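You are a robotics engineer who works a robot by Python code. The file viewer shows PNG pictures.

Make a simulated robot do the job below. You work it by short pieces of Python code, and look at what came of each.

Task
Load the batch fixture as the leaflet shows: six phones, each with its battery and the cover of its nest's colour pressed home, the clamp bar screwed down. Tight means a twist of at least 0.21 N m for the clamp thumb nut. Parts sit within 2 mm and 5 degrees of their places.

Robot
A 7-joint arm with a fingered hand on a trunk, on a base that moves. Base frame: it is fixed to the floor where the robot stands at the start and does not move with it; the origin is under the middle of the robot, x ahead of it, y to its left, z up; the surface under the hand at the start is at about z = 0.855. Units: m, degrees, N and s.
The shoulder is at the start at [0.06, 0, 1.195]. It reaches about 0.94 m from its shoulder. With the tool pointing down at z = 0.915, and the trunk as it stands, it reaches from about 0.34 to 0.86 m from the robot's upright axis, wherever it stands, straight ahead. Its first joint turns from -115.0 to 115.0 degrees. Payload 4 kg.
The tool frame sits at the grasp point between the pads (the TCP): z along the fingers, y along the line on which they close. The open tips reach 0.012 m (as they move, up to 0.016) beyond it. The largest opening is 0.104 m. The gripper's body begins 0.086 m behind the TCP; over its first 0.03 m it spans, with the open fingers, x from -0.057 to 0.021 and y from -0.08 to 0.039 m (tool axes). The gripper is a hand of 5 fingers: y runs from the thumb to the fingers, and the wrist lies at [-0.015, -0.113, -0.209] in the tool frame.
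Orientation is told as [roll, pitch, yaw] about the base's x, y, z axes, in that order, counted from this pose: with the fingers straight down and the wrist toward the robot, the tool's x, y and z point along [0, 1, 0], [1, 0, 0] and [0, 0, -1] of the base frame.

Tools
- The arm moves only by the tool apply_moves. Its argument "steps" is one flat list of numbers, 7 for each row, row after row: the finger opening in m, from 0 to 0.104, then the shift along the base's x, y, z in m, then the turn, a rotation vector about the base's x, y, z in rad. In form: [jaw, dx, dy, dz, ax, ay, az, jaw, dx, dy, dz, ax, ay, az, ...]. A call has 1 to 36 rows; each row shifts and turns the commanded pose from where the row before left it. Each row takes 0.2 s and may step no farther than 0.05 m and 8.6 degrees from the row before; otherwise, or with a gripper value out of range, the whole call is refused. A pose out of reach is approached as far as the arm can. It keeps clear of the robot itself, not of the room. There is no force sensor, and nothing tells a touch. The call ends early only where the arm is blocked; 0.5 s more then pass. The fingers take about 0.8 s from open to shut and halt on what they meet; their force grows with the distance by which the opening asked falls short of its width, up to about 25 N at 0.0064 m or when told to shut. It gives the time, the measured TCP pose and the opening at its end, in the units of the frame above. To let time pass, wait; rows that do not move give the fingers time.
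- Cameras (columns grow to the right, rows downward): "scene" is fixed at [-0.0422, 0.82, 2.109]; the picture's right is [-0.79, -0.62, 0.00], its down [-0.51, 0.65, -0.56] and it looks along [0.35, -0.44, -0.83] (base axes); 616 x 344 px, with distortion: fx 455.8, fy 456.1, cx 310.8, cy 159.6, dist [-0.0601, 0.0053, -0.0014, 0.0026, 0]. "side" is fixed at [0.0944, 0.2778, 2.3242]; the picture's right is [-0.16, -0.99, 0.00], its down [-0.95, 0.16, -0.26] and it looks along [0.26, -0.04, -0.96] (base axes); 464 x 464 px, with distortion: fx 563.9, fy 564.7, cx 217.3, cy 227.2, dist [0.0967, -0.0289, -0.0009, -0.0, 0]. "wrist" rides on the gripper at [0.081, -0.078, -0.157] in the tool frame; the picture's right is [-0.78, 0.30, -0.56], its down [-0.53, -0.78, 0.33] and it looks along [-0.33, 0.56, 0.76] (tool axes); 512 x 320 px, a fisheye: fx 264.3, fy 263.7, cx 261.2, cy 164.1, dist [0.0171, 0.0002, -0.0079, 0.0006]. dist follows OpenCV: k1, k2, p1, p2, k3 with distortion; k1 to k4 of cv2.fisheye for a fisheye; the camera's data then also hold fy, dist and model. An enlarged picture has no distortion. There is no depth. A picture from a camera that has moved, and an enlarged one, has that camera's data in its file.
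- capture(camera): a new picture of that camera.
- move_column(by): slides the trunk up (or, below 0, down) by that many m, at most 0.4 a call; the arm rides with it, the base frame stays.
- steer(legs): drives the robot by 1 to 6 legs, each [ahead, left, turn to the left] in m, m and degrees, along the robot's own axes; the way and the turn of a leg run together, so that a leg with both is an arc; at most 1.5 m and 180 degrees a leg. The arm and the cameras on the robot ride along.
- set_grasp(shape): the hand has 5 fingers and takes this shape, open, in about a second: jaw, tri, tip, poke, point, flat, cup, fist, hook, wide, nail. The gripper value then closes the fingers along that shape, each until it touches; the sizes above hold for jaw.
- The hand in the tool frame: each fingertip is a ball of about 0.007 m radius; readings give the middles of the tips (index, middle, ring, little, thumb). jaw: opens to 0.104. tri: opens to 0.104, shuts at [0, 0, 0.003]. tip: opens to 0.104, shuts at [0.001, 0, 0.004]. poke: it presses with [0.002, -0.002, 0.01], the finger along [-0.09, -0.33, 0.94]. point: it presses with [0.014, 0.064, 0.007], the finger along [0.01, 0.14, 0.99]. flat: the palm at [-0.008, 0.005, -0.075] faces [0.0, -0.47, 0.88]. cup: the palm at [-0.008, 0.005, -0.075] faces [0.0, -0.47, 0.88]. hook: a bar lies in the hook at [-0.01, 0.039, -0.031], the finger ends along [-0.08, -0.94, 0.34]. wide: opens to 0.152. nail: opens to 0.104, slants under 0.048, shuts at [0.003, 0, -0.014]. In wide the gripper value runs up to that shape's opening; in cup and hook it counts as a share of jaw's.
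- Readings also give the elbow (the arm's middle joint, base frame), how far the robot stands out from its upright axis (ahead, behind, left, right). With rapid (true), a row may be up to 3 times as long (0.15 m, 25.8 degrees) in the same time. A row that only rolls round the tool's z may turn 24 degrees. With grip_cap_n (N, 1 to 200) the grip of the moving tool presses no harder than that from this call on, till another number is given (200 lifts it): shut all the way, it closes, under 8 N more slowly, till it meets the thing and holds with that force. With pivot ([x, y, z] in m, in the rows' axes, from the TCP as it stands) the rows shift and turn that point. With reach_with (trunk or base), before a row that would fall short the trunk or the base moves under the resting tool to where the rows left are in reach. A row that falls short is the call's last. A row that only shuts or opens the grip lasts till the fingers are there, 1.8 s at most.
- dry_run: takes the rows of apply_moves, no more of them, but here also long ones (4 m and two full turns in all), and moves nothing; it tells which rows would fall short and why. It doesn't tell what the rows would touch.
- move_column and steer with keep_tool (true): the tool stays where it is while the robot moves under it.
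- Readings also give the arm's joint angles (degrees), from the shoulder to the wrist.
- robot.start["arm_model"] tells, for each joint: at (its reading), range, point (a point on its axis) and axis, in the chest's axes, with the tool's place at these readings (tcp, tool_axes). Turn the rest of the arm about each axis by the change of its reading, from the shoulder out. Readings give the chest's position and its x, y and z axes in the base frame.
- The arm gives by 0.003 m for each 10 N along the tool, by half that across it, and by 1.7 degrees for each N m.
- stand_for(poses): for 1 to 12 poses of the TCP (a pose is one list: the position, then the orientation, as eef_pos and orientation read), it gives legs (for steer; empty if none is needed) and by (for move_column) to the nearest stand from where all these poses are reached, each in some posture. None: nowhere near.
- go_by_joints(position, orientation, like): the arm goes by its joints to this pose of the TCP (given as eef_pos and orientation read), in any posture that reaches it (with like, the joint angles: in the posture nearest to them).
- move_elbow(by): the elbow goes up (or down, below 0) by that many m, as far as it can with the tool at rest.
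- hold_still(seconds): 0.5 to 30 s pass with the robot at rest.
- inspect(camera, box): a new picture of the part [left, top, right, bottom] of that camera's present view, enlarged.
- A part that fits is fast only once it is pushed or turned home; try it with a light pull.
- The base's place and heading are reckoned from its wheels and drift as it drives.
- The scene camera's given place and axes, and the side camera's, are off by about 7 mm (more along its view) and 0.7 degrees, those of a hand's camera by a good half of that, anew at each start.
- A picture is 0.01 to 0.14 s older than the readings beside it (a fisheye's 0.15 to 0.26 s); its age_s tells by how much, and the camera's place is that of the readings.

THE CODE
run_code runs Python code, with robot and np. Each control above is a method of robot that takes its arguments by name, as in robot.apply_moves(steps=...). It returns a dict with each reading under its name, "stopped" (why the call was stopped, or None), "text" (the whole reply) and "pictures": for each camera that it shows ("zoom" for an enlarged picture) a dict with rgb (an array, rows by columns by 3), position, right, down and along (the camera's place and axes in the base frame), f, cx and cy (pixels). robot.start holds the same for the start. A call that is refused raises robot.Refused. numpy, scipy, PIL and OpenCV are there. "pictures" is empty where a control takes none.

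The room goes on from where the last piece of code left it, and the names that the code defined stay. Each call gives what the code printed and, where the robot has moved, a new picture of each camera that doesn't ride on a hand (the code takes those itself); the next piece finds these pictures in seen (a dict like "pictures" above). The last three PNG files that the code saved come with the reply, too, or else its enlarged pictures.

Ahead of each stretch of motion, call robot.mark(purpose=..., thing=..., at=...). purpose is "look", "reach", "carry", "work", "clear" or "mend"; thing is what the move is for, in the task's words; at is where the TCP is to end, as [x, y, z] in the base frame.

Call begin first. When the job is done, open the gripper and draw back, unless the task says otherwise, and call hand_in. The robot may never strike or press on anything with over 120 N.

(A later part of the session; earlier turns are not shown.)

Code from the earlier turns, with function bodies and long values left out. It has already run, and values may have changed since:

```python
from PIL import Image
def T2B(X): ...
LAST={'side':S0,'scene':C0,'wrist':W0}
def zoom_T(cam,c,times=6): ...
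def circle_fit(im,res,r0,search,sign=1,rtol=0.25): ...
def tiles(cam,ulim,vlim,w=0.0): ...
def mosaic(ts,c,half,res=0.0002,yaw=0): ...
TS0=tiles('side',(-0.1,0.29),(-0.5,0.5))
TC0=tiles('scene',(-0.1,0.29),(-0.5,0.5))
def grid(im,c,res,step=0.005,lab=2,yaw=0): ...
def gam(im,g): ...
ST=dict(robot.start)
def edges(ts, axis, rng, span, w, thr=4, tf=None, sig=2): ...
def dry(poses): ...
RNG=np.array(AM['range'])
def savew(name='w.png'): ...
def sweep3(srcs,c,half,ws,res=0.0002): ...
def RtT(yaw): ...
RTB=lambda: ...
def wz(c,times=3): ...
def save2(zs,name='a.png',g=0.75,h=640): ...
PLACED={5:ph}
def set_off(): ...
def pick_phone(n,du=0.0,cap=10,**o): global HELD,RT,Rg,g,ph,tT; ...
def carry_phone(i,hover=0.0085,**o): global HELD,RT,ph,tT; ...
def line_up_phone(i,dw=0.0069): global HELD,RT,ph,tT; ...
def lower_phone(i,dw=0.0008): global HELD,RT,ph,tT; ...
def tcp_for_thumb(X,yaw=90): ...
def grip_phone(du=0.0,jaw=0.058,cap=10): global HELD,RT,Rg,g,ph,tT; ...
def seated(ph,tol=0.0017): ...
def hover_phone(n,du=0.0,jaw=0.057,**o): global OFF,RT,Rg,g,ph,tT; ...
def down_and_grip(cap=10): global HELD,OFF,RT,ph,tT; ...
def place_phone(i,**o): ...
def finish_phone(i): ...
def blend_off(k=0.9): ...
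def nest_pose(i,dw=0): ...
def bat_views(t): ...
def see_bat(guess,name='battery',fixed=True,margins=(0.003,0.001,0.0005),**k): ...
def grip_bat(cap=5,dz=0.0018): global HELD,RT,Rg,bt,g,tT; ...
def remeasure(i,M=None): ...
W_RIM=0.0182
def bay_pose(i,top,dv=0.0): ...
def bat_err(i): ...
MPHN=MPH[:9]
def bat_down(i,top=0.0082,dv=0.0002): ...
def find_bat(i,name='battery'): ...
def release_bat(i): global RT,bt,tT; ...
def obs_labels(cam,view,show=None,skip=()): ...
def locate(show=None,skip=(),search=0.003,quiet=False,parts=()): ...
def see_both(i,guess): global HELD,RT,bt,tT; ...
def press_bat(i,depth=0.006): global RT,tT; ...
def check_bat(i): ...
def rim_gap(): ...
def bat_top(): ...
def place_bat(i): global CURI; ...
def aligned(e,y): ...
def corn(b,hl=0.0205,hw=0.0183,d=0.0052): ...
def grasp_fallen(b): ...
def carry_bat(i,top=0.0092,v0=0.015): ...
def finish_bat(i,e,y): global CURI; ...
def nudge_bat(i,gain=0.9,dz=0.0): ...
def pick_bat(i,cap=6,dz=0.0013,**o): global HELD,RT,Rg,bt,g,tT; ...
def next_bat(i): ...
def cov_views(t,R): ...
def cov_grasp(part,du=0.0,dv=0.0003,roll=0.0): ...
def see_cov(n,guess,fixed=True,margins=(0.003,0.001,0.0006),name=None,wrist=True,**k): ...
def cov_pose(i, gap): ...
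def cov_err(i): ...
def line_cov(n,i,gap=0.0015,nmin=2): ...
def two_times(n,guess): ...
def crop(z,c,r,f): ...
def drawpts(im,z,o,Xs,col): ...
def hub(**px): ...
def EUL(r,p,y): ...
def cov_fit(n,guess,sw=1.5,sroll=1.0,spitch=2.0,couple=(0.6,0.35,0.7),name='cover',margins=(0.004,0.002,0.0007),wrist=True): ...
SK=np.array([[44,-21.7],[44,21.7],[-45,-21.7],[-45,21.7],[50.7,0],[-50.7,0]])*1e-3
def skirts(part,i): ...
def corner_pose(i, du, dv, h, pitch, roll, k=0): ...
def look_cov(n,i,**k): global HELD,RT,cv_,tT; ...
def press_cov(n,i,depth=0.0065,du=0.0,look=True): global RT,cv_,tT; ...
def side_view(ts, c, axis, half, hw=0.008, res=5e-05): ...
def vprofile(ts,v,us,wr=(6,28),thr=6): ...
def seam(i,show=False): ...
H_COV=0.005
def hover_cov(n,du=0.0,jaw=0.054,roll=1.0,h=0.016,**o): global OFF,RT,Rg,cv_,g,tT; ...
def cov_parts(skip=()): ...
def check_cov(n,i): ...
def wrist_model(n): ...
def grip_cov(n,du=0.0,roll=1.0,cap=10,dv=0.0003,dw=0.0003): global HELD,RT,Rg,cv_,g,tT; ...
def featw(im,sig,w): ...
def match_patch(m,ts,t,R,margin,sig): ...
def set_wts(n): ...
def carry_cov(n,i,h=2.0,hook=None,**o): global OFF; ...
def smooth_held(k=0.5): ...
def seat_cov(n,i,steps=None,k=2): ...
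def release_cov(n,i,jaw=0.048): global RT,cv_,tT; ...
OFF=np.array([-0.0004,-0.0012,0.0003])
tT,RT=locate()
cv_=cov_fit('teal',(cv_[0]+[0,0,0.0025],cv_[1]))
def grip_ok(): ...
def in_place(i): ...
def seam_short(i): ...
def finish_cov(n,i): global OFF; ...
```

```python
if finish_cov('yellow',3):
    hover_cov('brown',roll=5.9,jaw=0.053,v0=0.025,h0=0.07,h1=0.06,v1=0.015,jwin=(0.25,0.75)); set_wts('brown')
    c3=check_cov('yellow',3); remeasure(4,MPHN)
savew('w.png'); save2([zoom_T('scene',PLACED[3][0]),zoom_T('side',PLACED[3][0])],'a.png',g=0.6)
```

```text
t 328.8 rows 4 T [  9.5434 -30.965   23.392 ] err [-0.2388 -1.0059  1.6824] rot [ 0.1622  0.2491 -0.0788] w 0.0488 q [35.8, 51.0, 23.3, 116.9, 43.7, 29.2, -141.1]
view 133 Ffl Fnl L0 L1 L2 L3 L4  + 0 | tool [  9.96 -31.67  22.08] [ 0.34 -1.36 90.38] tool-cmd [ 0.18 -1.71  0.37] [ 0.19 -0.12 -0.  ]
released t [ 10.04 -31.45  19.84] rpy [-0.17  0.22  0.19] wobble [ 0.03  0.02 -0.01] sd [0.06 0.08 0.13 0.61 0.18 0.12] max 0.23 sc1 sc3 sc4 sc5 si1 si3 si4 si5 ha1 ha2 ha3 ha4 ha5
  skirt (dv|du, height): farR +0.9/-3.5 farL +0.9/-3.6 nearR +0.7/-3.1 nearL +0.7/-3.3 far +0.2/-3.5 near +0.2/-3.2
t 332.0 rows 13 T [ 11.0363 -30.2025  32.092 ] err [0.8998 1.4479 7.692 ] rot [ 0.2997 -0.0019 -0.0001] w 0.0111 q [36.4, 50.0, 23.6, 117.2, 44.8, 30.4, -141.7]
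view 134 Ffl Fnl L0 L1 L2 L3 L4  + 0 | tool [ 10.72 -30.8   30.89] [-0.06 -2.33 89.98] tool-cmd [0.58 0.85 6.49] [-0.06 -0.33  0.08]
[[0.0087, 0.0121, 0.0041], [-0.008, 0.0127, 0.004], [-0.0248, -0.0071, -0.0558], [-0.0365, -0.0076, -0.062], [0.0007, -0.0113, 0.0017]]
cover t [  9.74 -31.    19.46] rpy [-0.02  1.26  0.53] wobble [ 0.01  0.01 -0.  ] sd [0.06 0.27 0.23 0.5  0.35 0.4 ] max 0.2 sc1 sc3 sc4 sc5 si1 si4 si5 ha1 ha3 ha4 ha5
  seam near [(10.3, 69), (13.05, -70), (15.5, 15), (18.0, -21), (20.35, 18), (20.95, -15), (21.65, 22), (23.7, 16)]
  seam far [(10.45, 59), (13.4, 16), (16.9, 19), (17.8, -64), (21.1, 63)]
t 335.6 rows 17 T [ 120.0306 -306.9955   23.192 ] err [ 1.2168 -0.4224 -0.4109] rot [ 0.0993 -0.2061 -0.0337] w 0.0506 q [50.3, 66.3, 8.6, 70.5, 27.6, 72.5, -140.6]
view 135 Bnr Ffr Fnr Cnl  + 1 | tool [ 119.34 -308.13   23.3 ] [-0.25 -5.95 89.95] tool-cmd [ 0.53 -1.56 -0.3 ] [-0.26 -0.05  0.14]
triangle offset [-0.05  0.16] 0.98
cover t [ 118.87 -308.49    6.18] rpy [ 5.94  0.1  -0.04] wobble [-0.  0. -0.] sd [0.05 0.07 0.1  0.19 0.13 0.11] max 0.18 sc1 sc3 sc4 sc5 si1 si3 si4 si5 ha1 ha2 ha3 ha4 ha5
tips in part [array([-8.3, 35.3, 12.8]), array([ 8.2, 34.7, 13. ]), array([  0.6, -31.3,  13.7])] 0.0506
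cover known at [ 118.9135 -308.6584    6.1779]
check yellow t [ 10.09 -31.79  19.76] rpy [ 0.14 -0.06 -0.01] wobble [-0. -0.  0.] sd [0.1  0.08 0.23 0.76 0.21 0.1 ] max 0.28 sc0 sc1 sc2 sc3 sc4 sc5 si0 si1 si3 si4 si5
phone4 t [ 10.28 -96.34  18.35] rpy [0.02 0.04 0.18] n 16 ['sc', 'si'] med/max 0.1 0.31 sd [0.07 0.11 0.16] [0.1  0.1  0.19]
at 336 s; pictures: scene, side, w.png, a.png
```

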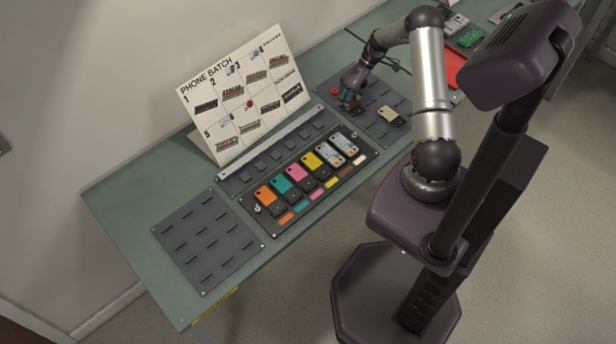

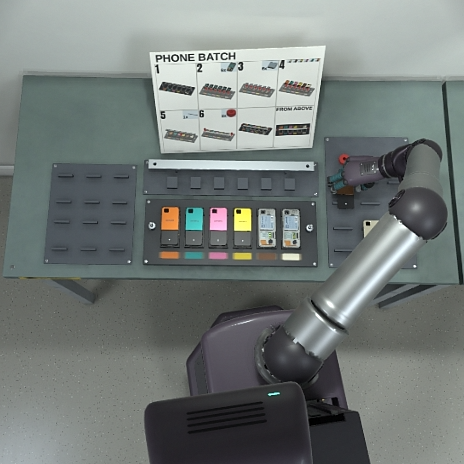

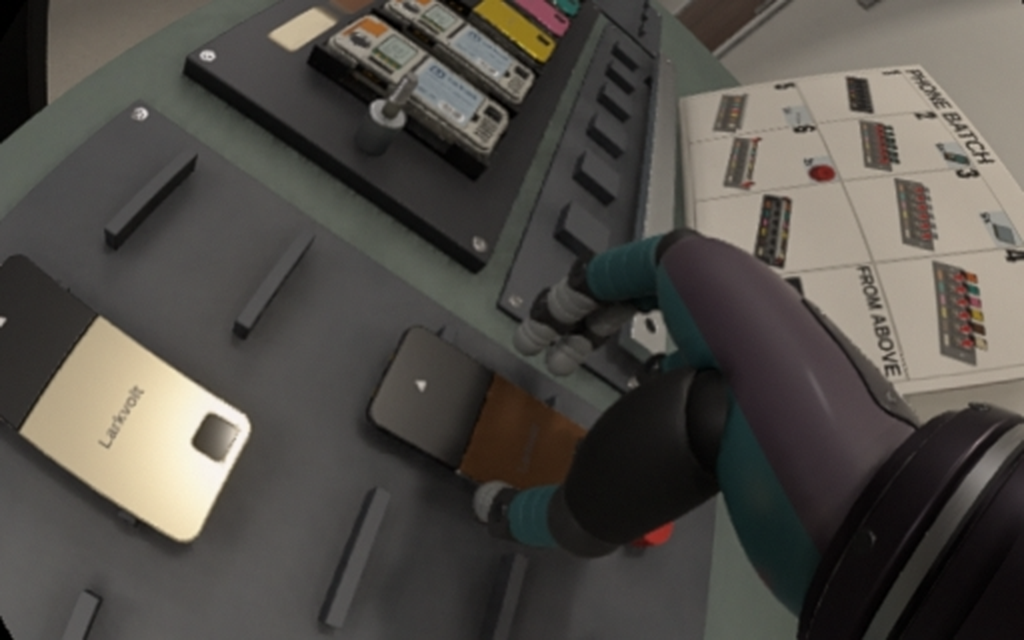

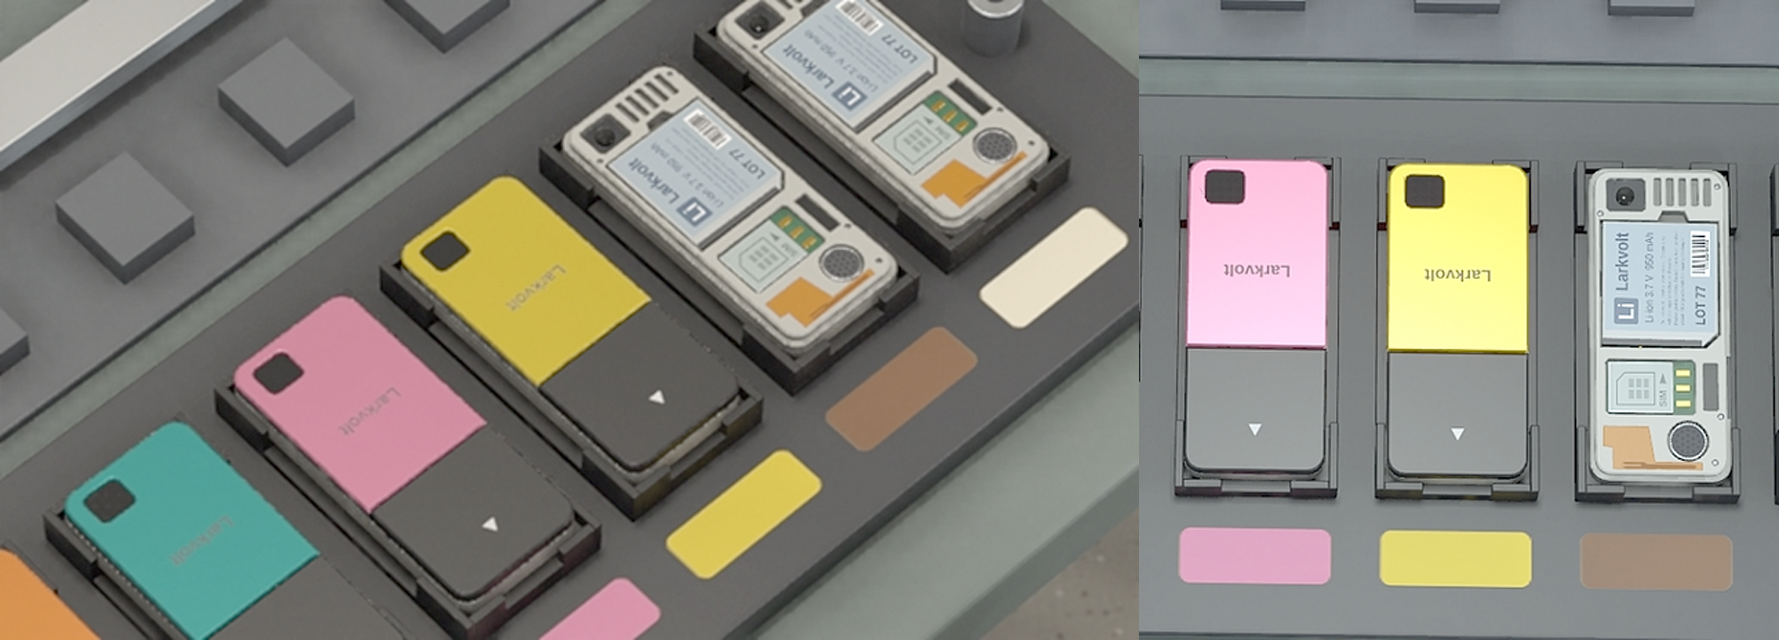

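```python
grip_cov('brown',roll=5.9,dw=0.0,dv=0.0002)
if grip_ok():
    HELD=smooth_held(0.7)
    carry_cov('brown',4,v0=0.022,v1=0.02,h0=0.07,h1=0.055)
    if grip_ok():
        seat_cov('brown',4); print('in place',in_place(4))
save2([wz(cv_[0]+[-0.015,0,0],3.5),zoom_T('scene',cv_[0])],'a.png',g=0.6)
```

```text
t 338.0 rows 8 T [ 118.5066 -308.169     7.192 ] err [-0.0732 -1.4622 -0.4001] rot [ 0.4511 -0.0564  0.185 ] w 0.0406 q [50.4, 68.6, 8.6, 69.1, 27.3, 72.2, -140.8]
view 136 Bnr Ffr Fnr Cnl  + 0 | tool [ 118.44 -308.72    7.27] [ 0.25 -6.4  89.93] tool-cmd [-0.14 -2.01 -0.32] [-0.01 -0.55  0.12]
cover t [ 118.75 -308.16    6.15] rpy [ 6.37  0.24 -0.53] wobble [-0.06  0.02  0.08] sd [0.09 0.14 0.18 0.6  0.2  0.21] max 0.17 sc1 sc3 sc4 sc5 si1 si3 si4 si5 ha1 ha2 ha3 ha4 ha5
tips in part [array([-9. , 26.3, -2.8]), array([ 8.2, 26.6, -3.5]), array([  0.6, -28.9,  -2.1])] 0.0406
held [-0.3172  0.4295  1.1715]
t 341.4 rows 16 T [  9.9506 -97.4468  30.392 ] err [ 0.9306 -1.1926  2.355 ] rot [-0.0305 -0.0469  0.4335] w 0.0398 q [42.9, 49.6, 19.0, 115.5, 40.0, 37.0, -146.4]
view 137 L1 L2 L3 L4 L5  + 0 | tool [  9.1  -97.05  28.61] [-0.96 -2.47 90.7 ] tool-cmd [ 0.08 -0.8   0.57] [-0.01 -0.04  0.43]
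cover t [  9.5  -96.71  27.52] rpy [ 2.78 -2.53  0.77] wobble [ 0.07  0.13 -0.16] sd [0.09 0.14 0.19 0.65 0.23 0.21] max 0.24 sc1 sc3 sc4 sc5 si1 si4 si5 ha1 ha2 ha3 ha4 ha5
tips in part [array([-9.5, 27.5, -3.9]), array([ 8.3, 26.7, -4. ]), array([  0.2, -28.8,  -2. ])] 0.0398
  skirt (dv|du, height): farR +0.4/+5.2 farL +0.3/+7.3 nearR -0.6/+1.3 nearL -0.6/+3.4 far -0.6/+6.6 near -0.5/+2.1
t 345.1 rows 16 T [ 11.2126 -96.5209  20.892 ] err [ 0.9674 -1.8147 -0.6276] rot [ 0.2628 -0.0608  0.1459] w 0.0398 q [39.2, 50.1, 16.9, 114.2, 38.6, 36.5, -141.7]
view 138 L1 L2 L3 L4 L5  + 0 | tool [  9.82 -96.55  21.15] [ 1.55  0.1  90.12] tool-cmd [-0.43 -1.84 -0.37] [-0.01 -0.27  0.26]
cover t [  9.89 -96.5   20.52] rpy [0.74 0.29 0.22] wobble [0.01 0.14 0.2 ] sd [0.09 0.14 0.21 0.67 0.24 0.21] max 0.24 sc1 sc3 sc4 sc5 si1 si3 si4 si5 ha1 ha2 ha3 ha4 ha5
tips in part [array([-8.7, 27. , -4.1]), array([ 7.1, 26.5, -4.3]), array([  0.5, -28.6,  -2.3])] 0.0398
  skirt (dv|du, height): farR -0.1/-3.2 farL -0.1/-2.6 nearR -0.1/-2.7 nearL -0.1/-2.2 far -0.4/-2.9 near -0.4/-2.4
in place True
at 345 s; pictures: scene, side, a.png
```

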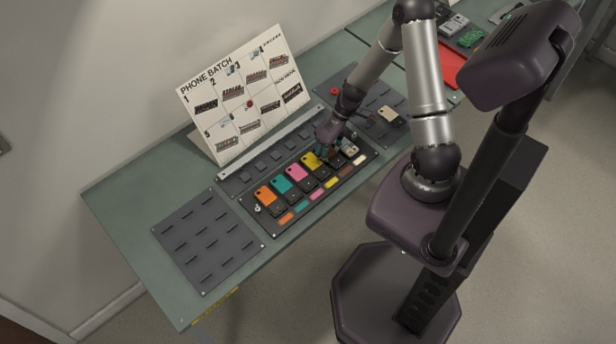

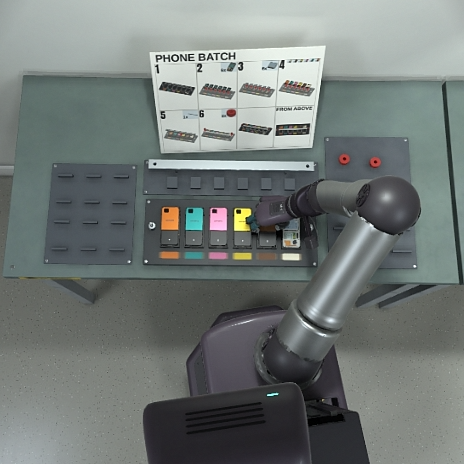

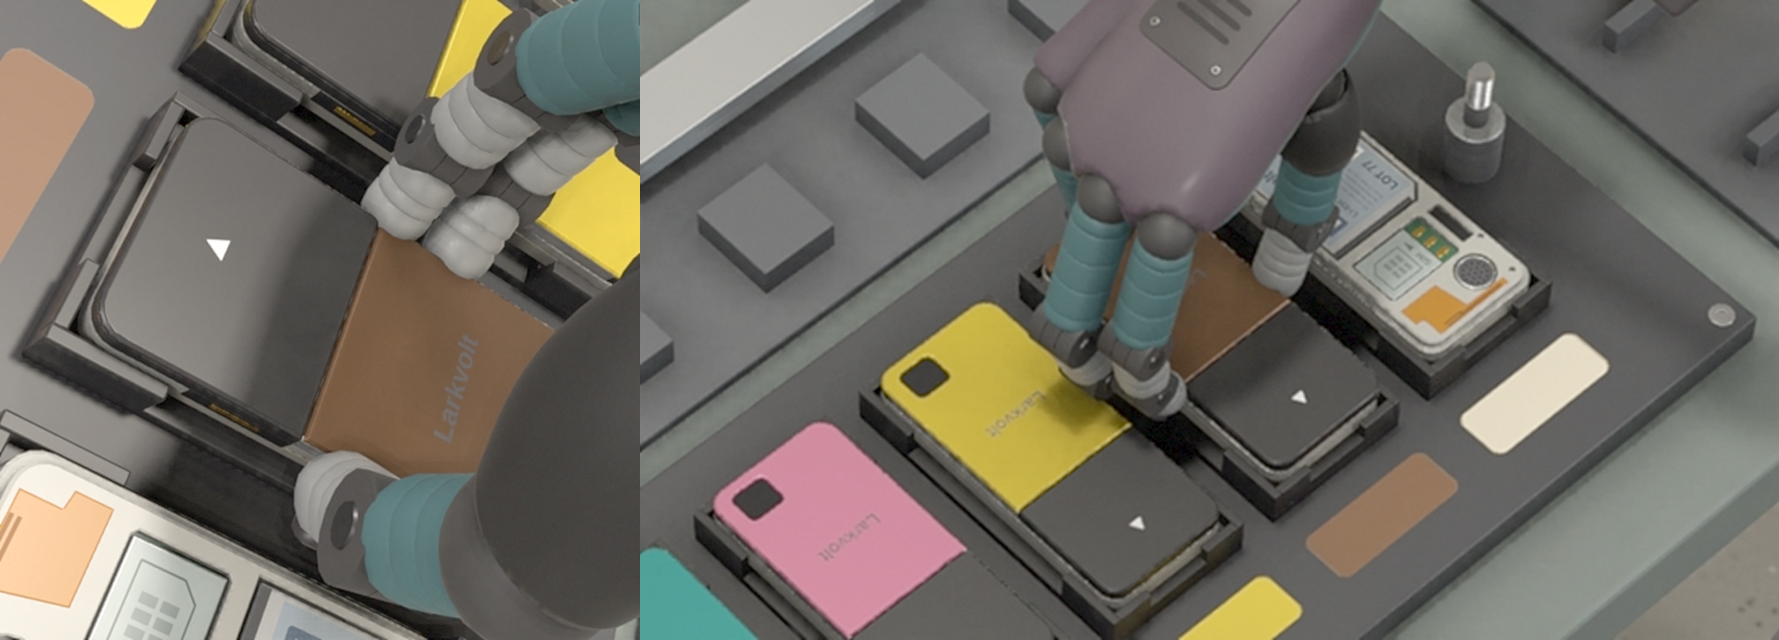

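```python
if finish_cov('brown',4):
    hover_cov('cream',du=0.0118,v0=0.03,h0=0.07,h1=0.06,v1=0.015,jwin=(0.25,0.75)); set_wts('cream')
    c4=check_cov('brown',4); remeasure(5,MPHN)
savew('w.png'); save2([zoom_T('scene',PLACED[4][0]),zoom_T('side',PLACED[4][0])],'a.png',g=0.6)
```

```text
t 346.6 rows 4 T [ 10.5757 -97.5429  22.192 ] err [ 0.3305 -2.8366  0.6724] rot [ 0.2628 -0.061   0.0459] w 0.0472 q [39.2, 50.0, 16.8, 114.2, 38.6, 36.5, -141.7]
view 139 L1 L2 L3 L4 L5  + 0 | tool [  9.95 -97.44  21.23] [ 1.55  0.1  90.03] tool-cmd [-0.29 -2.74 -0.29] [-0.01 -0.26  0.18]
released t [  9.91 -96.87  20.14] rpy [1.4  0.28 0.09] wobble [-0.    0.01 -0.  ] sd [0.06 0.08 0.14 0.71 0.18 0.12] max 0.26 sc1 sc3 sc4 sc5 si1 si3 si4 si5 ha1 ha2 ha3 ha4 ha5
  skirt (dv|du, height): farR -0.5/-3.8 farL -0.5/-2.7 nearR -0.3/-3.4 nearL -0.3/-2.3 far -0.4/-3.3 near -0.4/-2.8
t 349.8 rows 13 T [ 11.1714 -94.499   32.292 ] err [0.5944 1.2427 7.892 ] rot [0.3972 0.0961 0.3036] w 0.0094 q [42.2, 49.5, 18.8, 114.7, 39.3, 37.9, -144.0]
view 140 L1 L2 L3 L4 L5  + 0 | tool [ 10.65 -95.69  31.15] [ 0.01 -2.43 90.16] tool-cmd [0.07 0.05 6.75] [ 0.01 -0.42  0.26]
[[0.009, 0.0154, 0.0059], [-0.0077, 0.012, 0.0037], [-0.0257, -0.0069, -0.0551], [-0.0365, -0.0075, -0.0626], [0.0006, -0.0088, 0.0018]]
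cover t [ 10.31 -96.89  19.69] rpy [ 0.05  1.01 -0.68] wobble [ 0.01  0.   -0.  ] sd [0.06 0.42 0.3  0.5  0.45 0.63] max 0.37 sc1 sc4 sc5 si1 si4 si5 ha1 ha4 ha5
  seam near [(7.55, 76), (10.3, -78), (14.65, 14), (15.3, -22), (17.7, 15), (18.3, -14), (19.0, 22), (21.1, 24)]
  seam far [(7.6, 65), (10.6, 20), (14.15, 26), (15.0, -70), (18.05, 38), (18.75, -27)]
t 353.9 rows 16 T [  -3.8946 -374.338    26.192 ] err [-0.5483 -1.5004  0.8156] rot [0.4003 0.3013 0.1279] w 0.0515 q [60.9, 58.2, 4.2, 85.8, 22.8, 67.7, -152.7]
view 141 Fnr Cnl Cnr L5  + 2 | tool [  -3.63 -375.53   25.35] [ 0.12 -1.37 90.02] tool-cmd [-0.29 -2.69 -0.03] [ 0.12 -0.37  0.14]
triangle offset [0.06 0.1 ] 0.99
cover t [ -15.01 -374.89    7.92] rpy [-0.03  0.24  0.1 ] wobble [0.01 0.   0.  ] sd [0.05 0.05 0.09 0.19 0.09 0.06] max 0.18 sc1 sc3 sc4 sc5 si1 si3 si4 si5 ha0 ha1 ha2 ha3 ha4 ha5
tips in part [array([ 2.2, 33.1, 14.6]), array([20.1, 33.1, 14.6]), array([ 12.1, -34.7,  13.9])] 0.0515
cover known at [ -15.0464 -375.0139    7.9713]
check brown t [ 10.54 -96.72  19.83] rpy [ 0.61  0.38 -0.1 ] wobble [-0.  0.  0.] sd [0.1  0.09 0.23 0.79 0.22 0.12] max 0.35 sc0 sc1 sc2 sc3 sc4 sc5 si0 si1 si2 si3 si4 si5
phone5 t [   9.83 -159.94   18.29] rpy [0.02 0.04 0.13] n 16 ['sc', 'si'] med/max 0.12 0.36 sd [0.07 0.12 0.16] [0.1  0.1  0.19]
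at 354 s; pictures: scene, side, w.png, a.png
```

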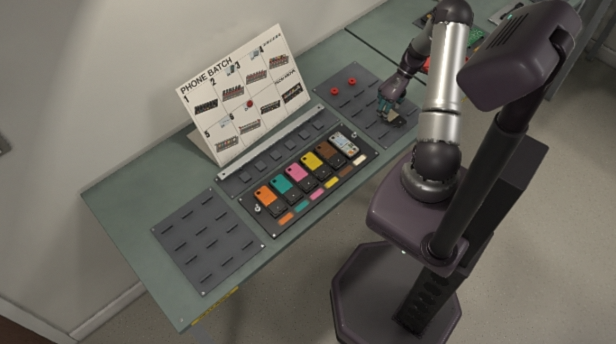

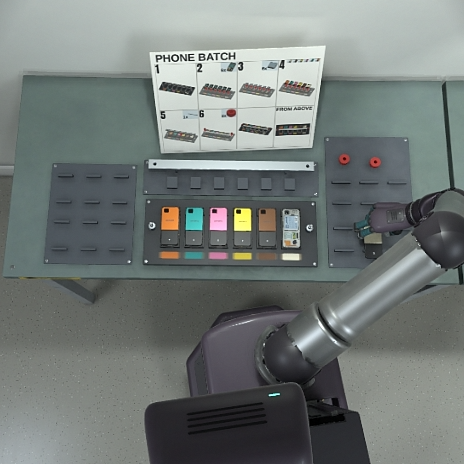

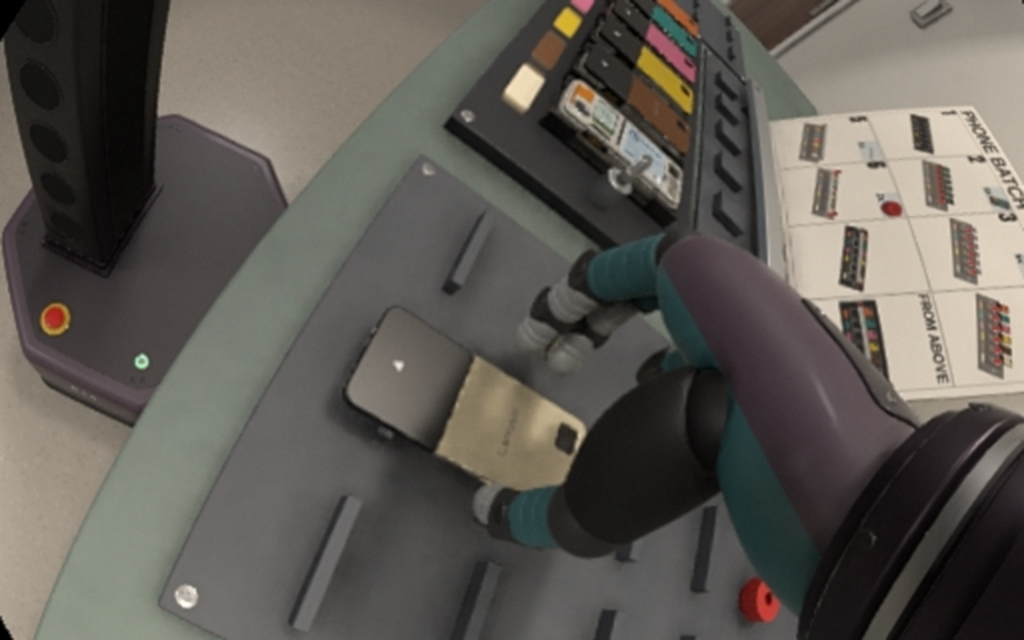

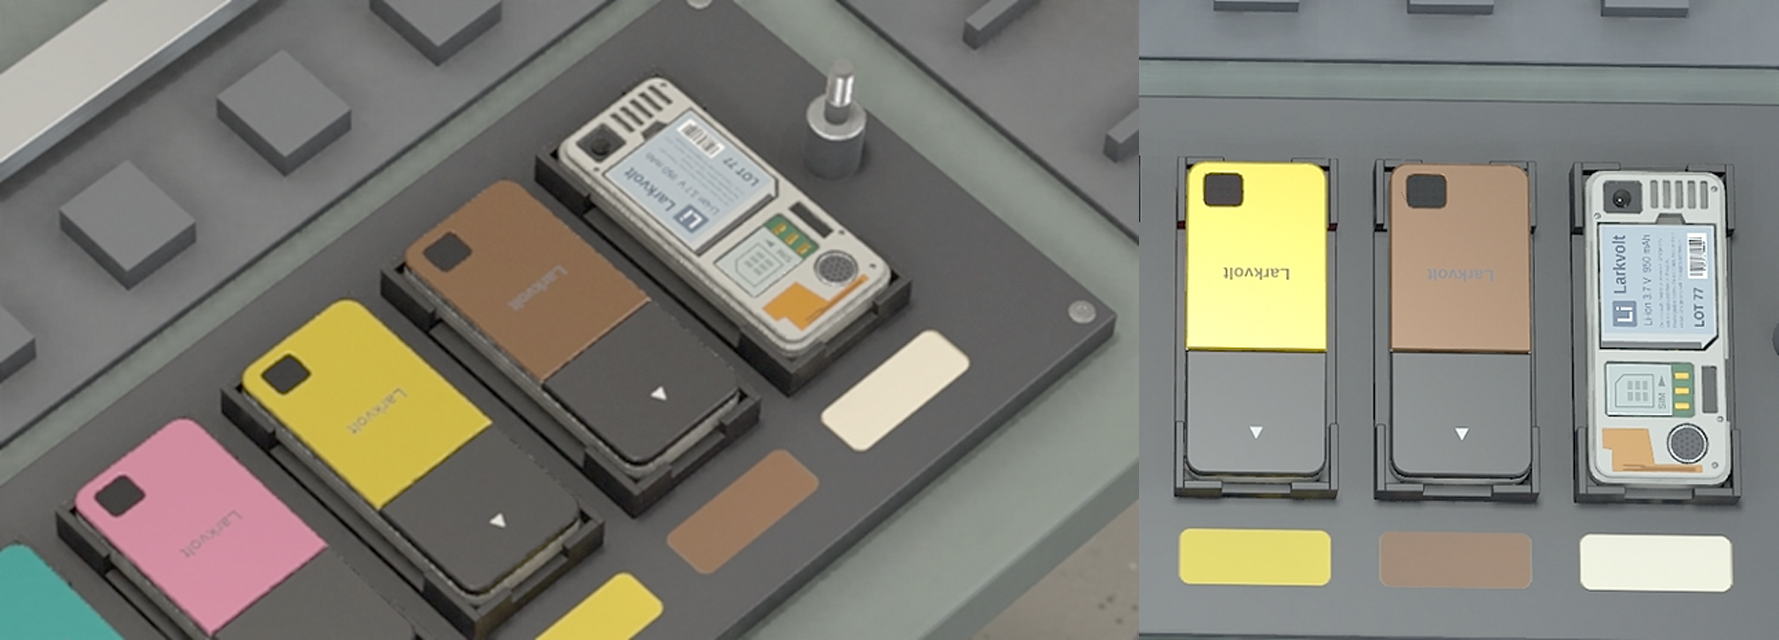

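```python
GDU=0.012
grip_cov('cream',du=0.012,dw=0.0)
if grip_ok():
    HELD=smooth_held(0.7)
    carry_cov('cream',5,hook=dict(du=-0.8,dv=1.2,pitch=-1.0,roll=-2.4,k=3),v0=0.025,v1=0.032,h0=0.06,h1=0.05)
save2([wz(cv_[0]+[-0.0,-0.015,0],3),zoom_T('scene',cv_[0])],'a.png',g=0.6)
```

```text
t 356.5 rows 8 T [  -3.0244 -374.0878   10.692 ] err [-0.0899 -1.3291  1.3909] rot [ 0.4699 -0.0763  0.0252] w 0.0401 q [61.0, 60.3, 4.4, 85.3, 22.8, 65.9, -153.4]
view 142 Fnr Cnl Cnr L5  + 0 | tool [  -2.53 -374.31    9.26] [-0.22 -1.07 90.02] tool-cmd [ 0.4  -1.55 -0.04] [-0.1  -0.44  0.15]
cover t [ -15.75 -373.55    8.53] rpy [ 0.56 -0.65  0.71] wobble [ 0.13 -0.05 -0.06] sd [0.08 0.14 0.2  0.72 0.26 0.21] max 0.15 sc1 sc3 sc4 sc5 si1 si3 si4 si5 ha1 ha2 ha3 ha4 ha5
tips in part [array([ 3.9, 27.6, -2.2]), array([22.2, 26.6, -3.3]), array([ 12.8, -27.8,  -2.6])] 0.0401
held [13.2207  0.7589  0.6945]
t 359.8 rows 16 T [  20.0699 -159.0221   28.192 ] err [-1.3649 -1.7525  0.4582] rot [ 0.282  -0.0053  0.2084] w 0.0401 q [44.1, 48.9, 13.7, 110.9, 34.5, 41.3, -144.3]
view 143 Ffr Fnr Cnl L2 L3 L4 L5  + 0 | tool [  20.28 -158.77   26.85] [-0.5   1.61 90.05] tool-cmd [-1.16 -1.5  -0.89] [ 0.1  -0.27  0.26]
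cover t [   7.1  -158.14   25.75] rpy [-2.18 -1.71  0.77] wobble [ 0.21  0.2  -0.06] sd [0.08 0.14 0.21 0.7  0.28 0.21] max 0.12 sc1 sc3 sc4 sc5 si1 si3 si4 si5 ha1 ha2 ha3 ha4 ha5
tips in part [array([ 3.9, 27.7, -1.9]), array([22.1, 26.7, -3.4]), array([ 12.7, -27.7,  -2.6])] 0.0401
  skirt (dv|du, height): farR +2.1/+4.7 farL +2.1/+3.0 nearR +1.1/+2.0 nearL +1.1/+0.4 far -2.6/+4.1 near -2.5/+1.0
at 360 s; pictures: scene, side, a.png
```

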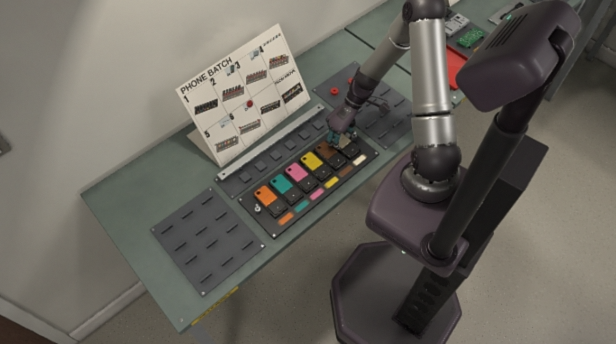

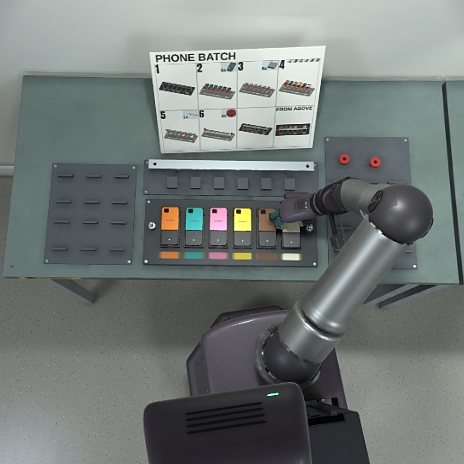

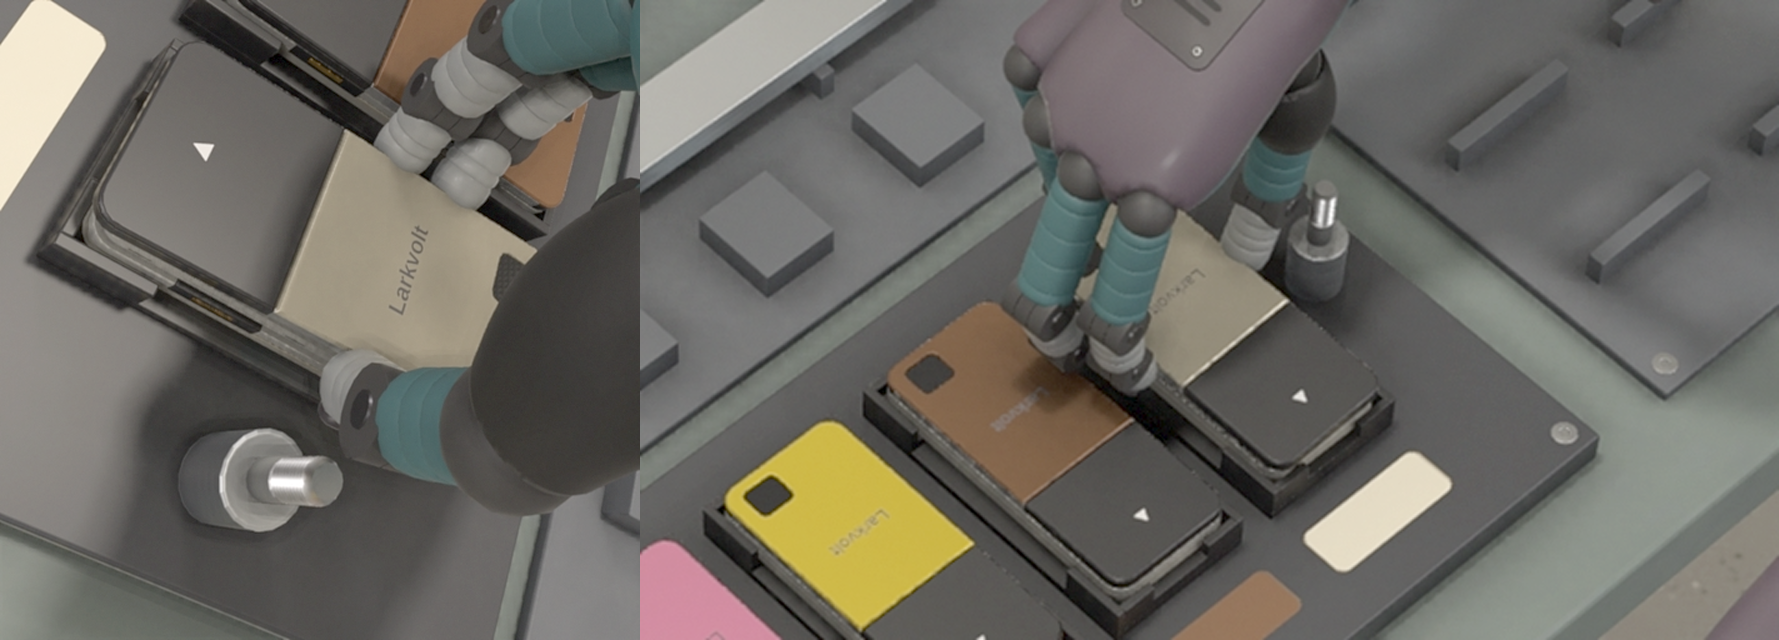

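```python
GDU=0.0134
_sh=smooth_held; smooth_held=lambda k=0.3:_sh(k)
seat_cov('cream',5,steps=[((-1.6,1.3,-1.4,-1.0,-2.4),2),((0.5,-0.6,-1.7,-1.0,-2.4),3),((0.4,-0.8,-1.9,0.0,-2.0),2),((0.2,-0.3,-2.5,0.0,0.0),3)],k=3); print('in place',in_place(5))
smooth_held=_sh
save2([wz(cv_[0]+[-0.0,-0.015,0],3),zoom_T('scene',cv_[0])],'a.png',g=0.6)
```

```text
t 362.7 rows 14 T [  24.9917 -160.5142   21.892 ] err [ 0.8587 -1.3241  0.061 ] rot [ 0.1211 -0.1478 -0.0107] w 0.04 q [44.5, 51.3, 13.3, 108.0, 34.0, 44.2, -143.3]
view 144 Ffr Fnr Cnl L2 L3 L4 L5  + 0 | tool [  24.12 -161.4    21.41] [ 1.05 -0.39 89.56] tool-cmd [-0.02 -2.21 -0.42] [-0.09 -0.12  0.05]
cover t [  10.95 -160.64   20.81] rpy [-0.17 -0.14  0.09] wobble [ 0.17  0.15 -0.12] sd [0.08 0.15 0.21 0.71 0.28 0.22] max 0.28 sc1 sc3 sc4 sc5 si1 si3 si4 si5 ha1 ha2 ha3 ha4 ha5
tips in part [array([ 3.8, 27.7, -2.1]), array([22. , 26.8, -3.4]), array([ 12.8, -27.6,  -2.7])] 0.04
  skirt (dv|du, height): farR -0.8/-2.2 farL -0.8/-2.3 nearR -0.7/-2.4 nearL -0.7/-2.6 far +1.1/-2.3 near +1.1/-2.5
in place True
at 363 s; pictures: scene, side, a.png
```

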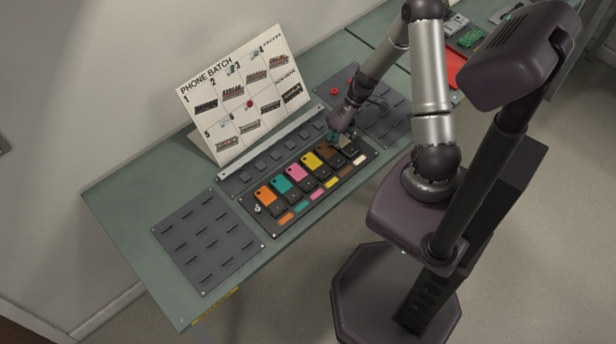

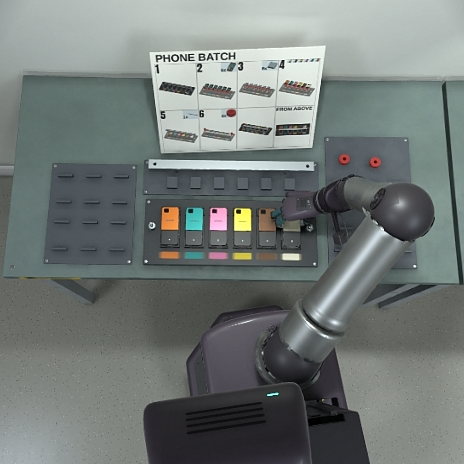

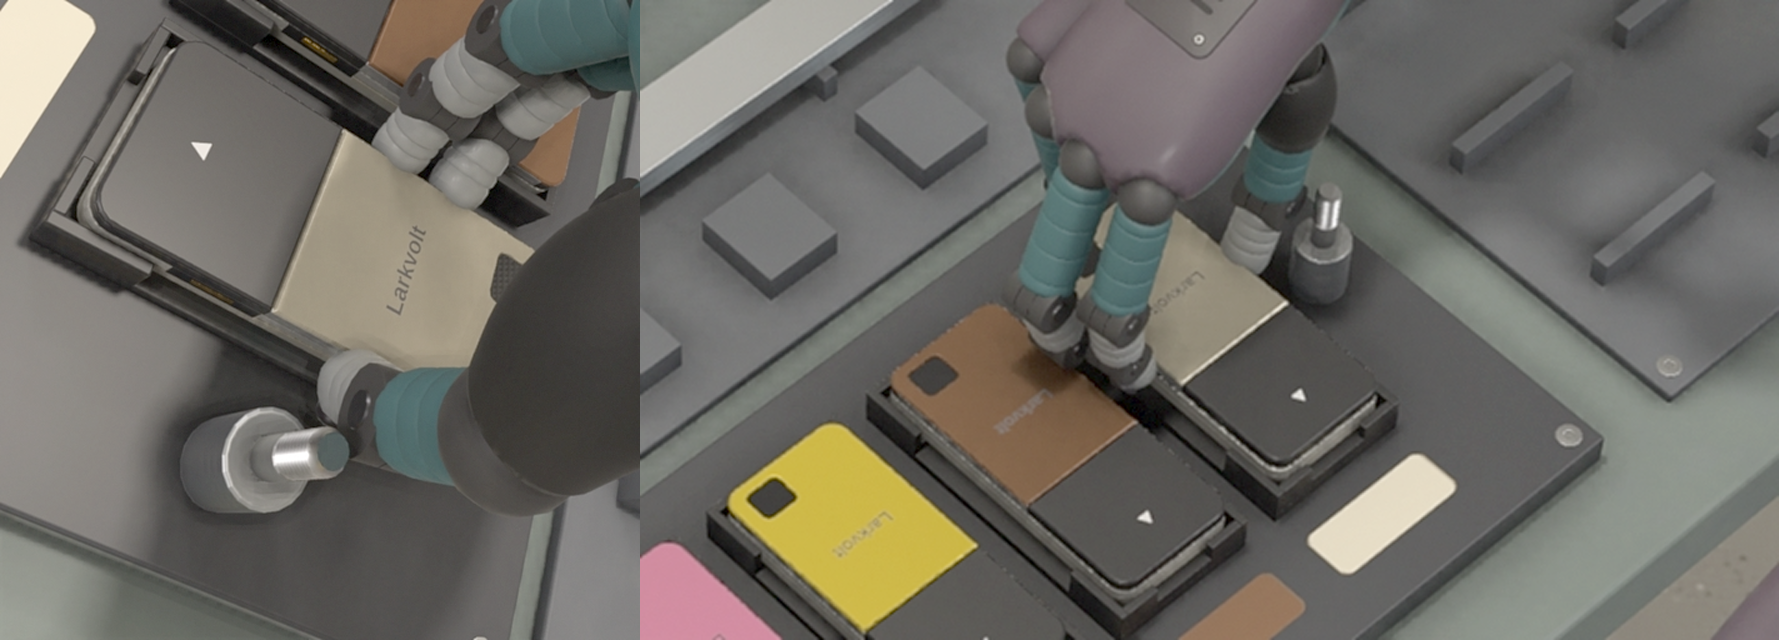

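```python
print(finish_cov('cream',5))
for cam in ('scene','side'):
    LAST[cam]=robot.capture(camera=cam)['pictures'][cam]
TSB=tiles('side',(0.16,0.215),(-0.24,0.24),0.012); TCB=tiles('scene',(0.16,0.215),(-0.24,0.24),0.012)
c=np.array([0.185,0,0.013])
ims=[grid(gam(mosaic(ts,c,(0.04,0.245),0.00025),0.7),c,0.00025,step=0.01) for ts in (TSB,TCB,TS0,TC0)]
Image.fromarray(np.vstack(ims)).save('a.png')
```

```text
t 364.3 rows 4 T [  24.0616 -162.1949   22.692 ] err [-0.0714 -3.0049  0.861 ] rot [ 0.1211 -0.1478 -0.0107] w 0.0477 q [44.5, 51.2, 13.3, 108.0, 34.0, 44.3, -143.3]
view 145 Ffr Fnr Cnl L2 L3 L4 L5  + 0 | tool [  24.15 -161.92   21.46] [ 1.08 -0.44 89.55] tool-cmd [ 0.01 -2.73 -0.37] [-0.07 -0.16  0.04]
released t [  10.76 -160.85   20.18] rpy [0.25 0.04 0.1 ] wobble [ 0.06  0.01 -0.01] sd [0.05 0.06 0.12 0.69 0.18 0.1 ] max 0.3 sc1 sc3 sc4 sc5 si1 si2 si3 si4 si5 ha1 ha2 ha3 ha4 ha5
  skirt (dv|du, height): farR -0.9/-3.1 farL -0.9/-3.0 nearR -0.9/-3.1 nearL -0.9/-2.9 far +0.9/-3.1 near +0.9/-3.0
t 367.5 rows 13 T [  10.1312 -160.8224   32.092 ] err [ 0.0001 -1.4811  7.692 ] rot [-0.102  -0.0029  0.0998] w 0.0108 q [47.4, 49.6, 14.7, 110.8, 34.3, 44.6, -146.0]
view 146 Fnr Cnl L2 L3 L4 L5  + 0 | tool [   9.9  -160.5    31.47] [-0.05 -2.   90.04] tool-cmd [-0.23 -1.16  7.07] [-0.05  0.    0.14]
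[[0.0083, 0.0117, 0.0041], [-0.009, 0.0119, 0.0045], [-0.0247, -0.0073, -0.0545], [-0.0359, -0.0082, -0.0611], [0.0003, -0.0107, 0.002]]
cover t [  10.39 -160.06   19.39] rpy [0.01 1.54 0.96] wobble [ 0.01  0.   -0.  ] sd [0.06 0.45 0.31 0.5  0.47 0.68] max 1.83 sc1 sc3 sc4 sc5 si1 si4 si5 ha1 ha4 ha5
  seam near [(8.65, -87), (12.95, 17), (13.6, -23), (15.95, 21), (16.6, -22), (17.3, 20), (19.45, 23)]
  seam far [(9.5, -16), (12.5, 15), (13.5, -57), (16.85, 83)]
True
at 368 s; pictures: scene, side, a.png
```

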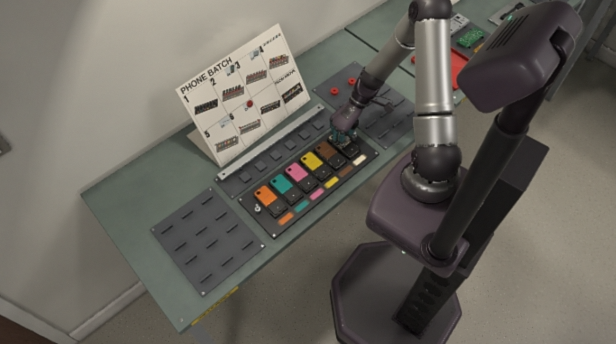

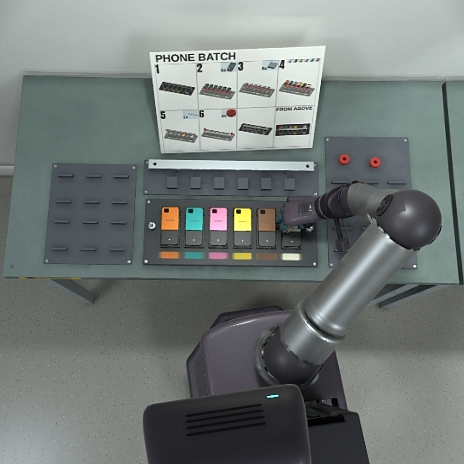

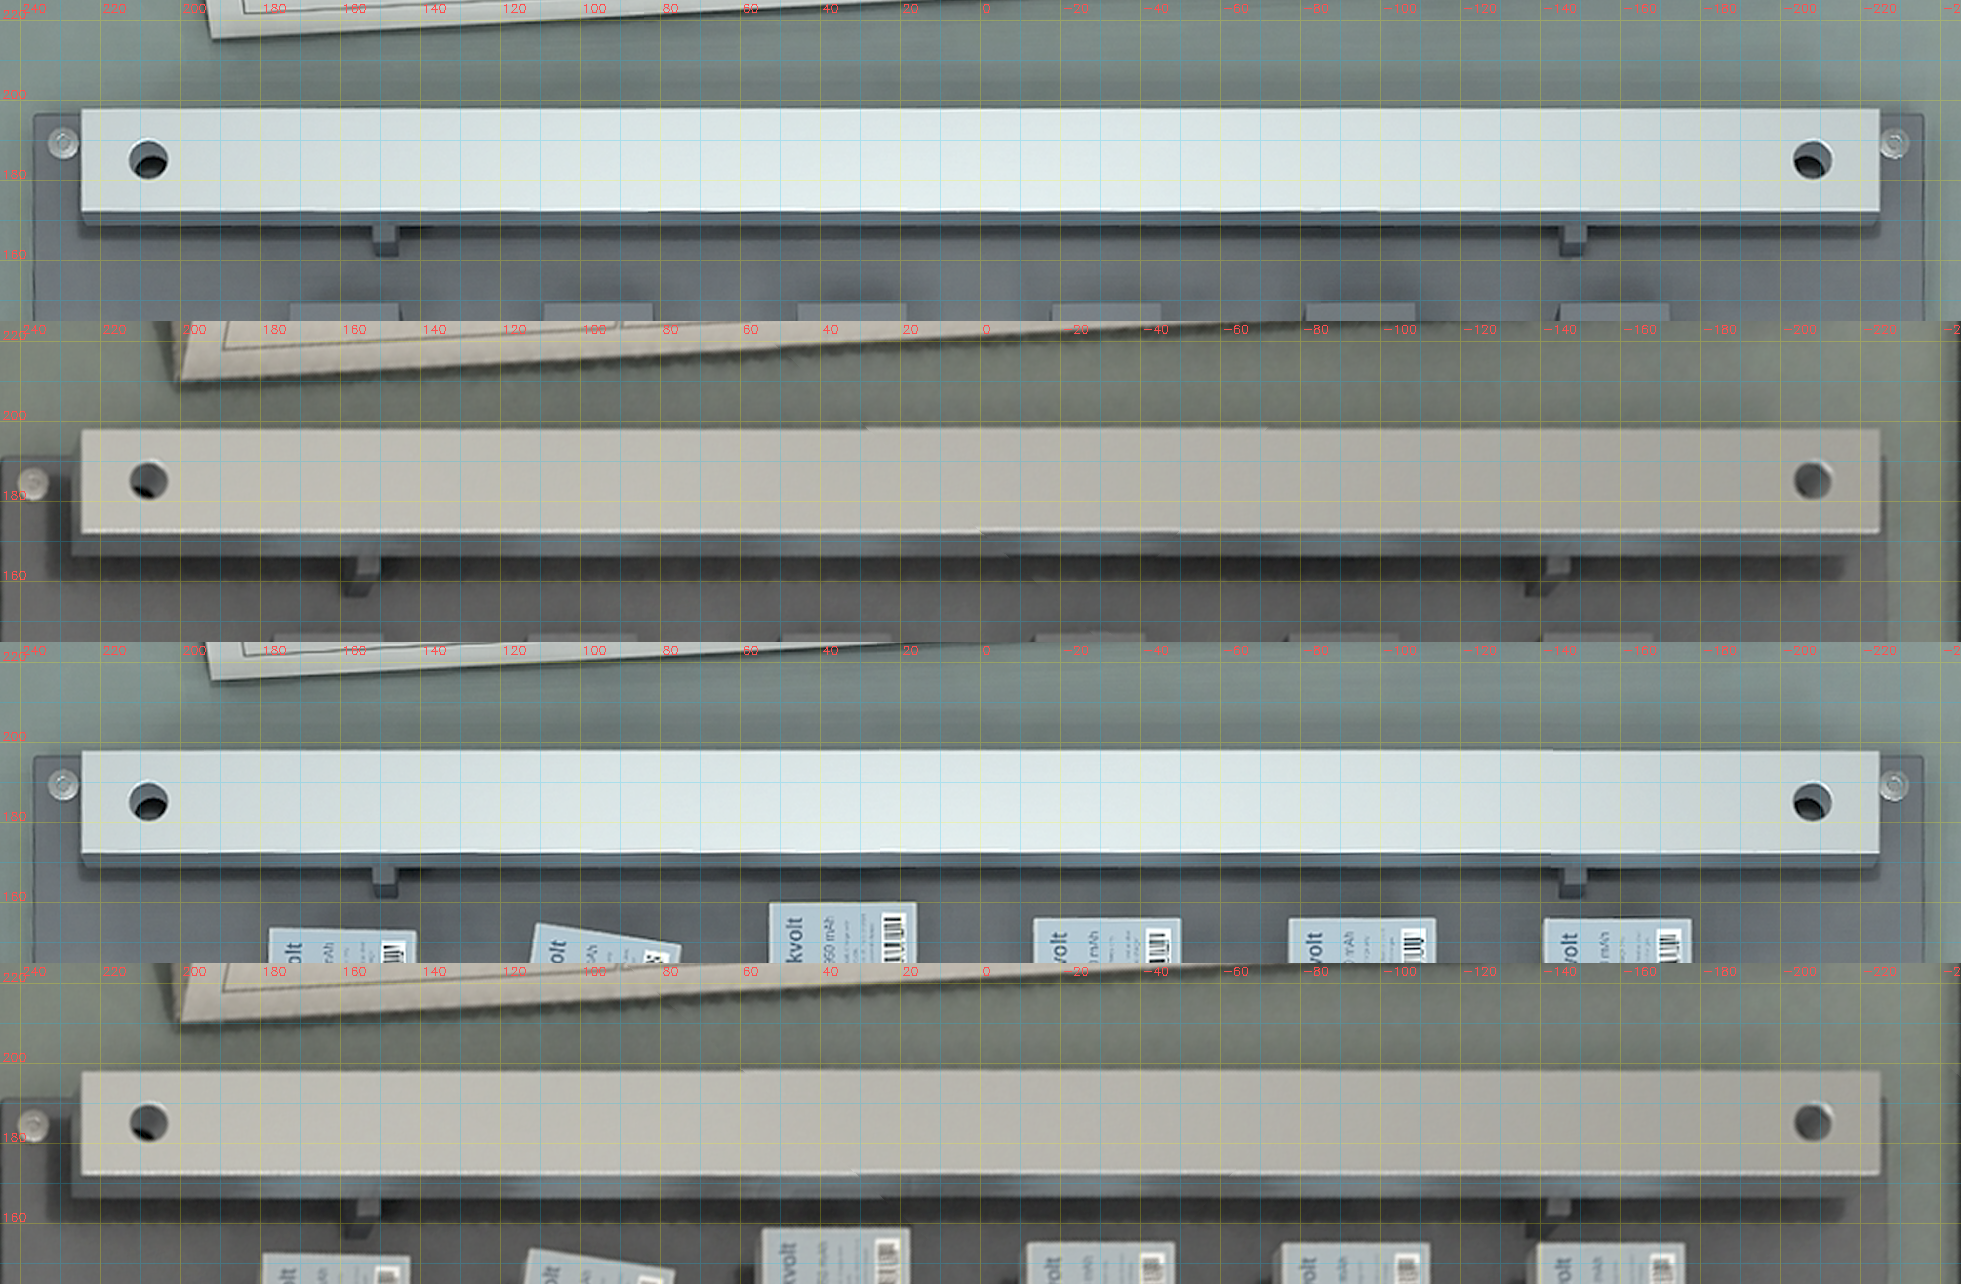

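```python
ws=np.arange(0.010,0.016,0.0002)
for s in (1,-1):
    c=np.array([0.185,s*0.208,0.013])
    print('side',s,'corner w',sweep3([TSB,TCB],np.array([0.197,s*0.224,0]),(0.003,0.003),ws))
    for nm,ts in (('S',TSB),('C',TCB)):
        d,r,sc,_=circle_fit(mosaic(ts,c,0.009,0.0001),0.0001,0.0047,0.0015,sign=-1)
        print(' ',nm,'hole',np.round((c+d)*1e3,2),round(r*1e3,2),'u edges',edges(ts,0,(163,201),(s*190,s*200),13,thr=25),'end',edges(ts,1,sorted((s*221,s*229)),(176,182),13,thr=25))
for s in (1,-1):
    c=np.array([0.010,s*0.208,0.0445]); out=[]
    srcs=[[zoom_T('side',c)],[zoom_T('scene',c)]]+([[wz(c,6)]] if s<0 else [])
    for ts in srcs: out.append(grid(gam(mosaic(ts,c,0.012,0.00005),0.7),c,0.00005,step=0.002,lab=5))
    if s>0: row=out
    else: Image.fromarray(np.vstack([np.hstack(row+[row[0]*0]),np.hstack(out)])).save('a.png')
print(RNG)
print(dry([(T2B([0.1,-0.08,0.1]),RTB()@RtT(45)),(T2B([0.185,0,0.012]),RTB()@RtT(0)),(T2B([0.1,0,0.08]),RTB()@RtT(0)),(T2B([0.01,0,0.03]),RTB()@RtT(0))]))
```

```text
side 1 corner w [(np.float64(13.16), np.float32(0.98))]
  S hole [185.11 207.99  13.  ] 4.8 u edges [(168.65, 85), (171.45, -37), (172.45, 235), (173.4, -40), (197.05, 32), (198.0, -191)] end [(224.8, -201), (225.7, 32)]
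  C hole [185.08 207.92  13.  ] 4.69 u edges [(166.4, 35), (172.1, 139), (173.25, -40), (198.0, -87)] end [(224.7, -97), (227.25, -36)]
side -1 corner w [(np.float64(13.22), np.float32(0.98))]
  S hole [ 185.1  -208.07   13.  ] 4.78 u edges [(165.25, -30), (168.65, 68), (171.45, -36), (172.4, 230), (173.05, -48), (197.95, -175)] end [(-224.7, 134)]
  C hole [ 185.07 -208.03   13.  ] 4.59 u edges [(166.5, 32), (172.05, 102), (173.2, -39), (198.1, -48)] end [(-224.9, 59)]
[[-112.  112.]
 [ -18.  155.]
 [-147.  147.]
 [   2.  152.]
 [-164.  164.]
 [-115.  115.]
 [-172.  172.]]
every row is in reach
fingertips at the last pose, as now bent (base frame): [[0.473, 0.191, 0.881], [0.47, 0.174, 0.881], [0.448, 0.161, 0.94], [0.445, 0.151, 0.946], [0.45, 0.186, 0.883]]
at 368 s; pictures: scene, side, a.png
```

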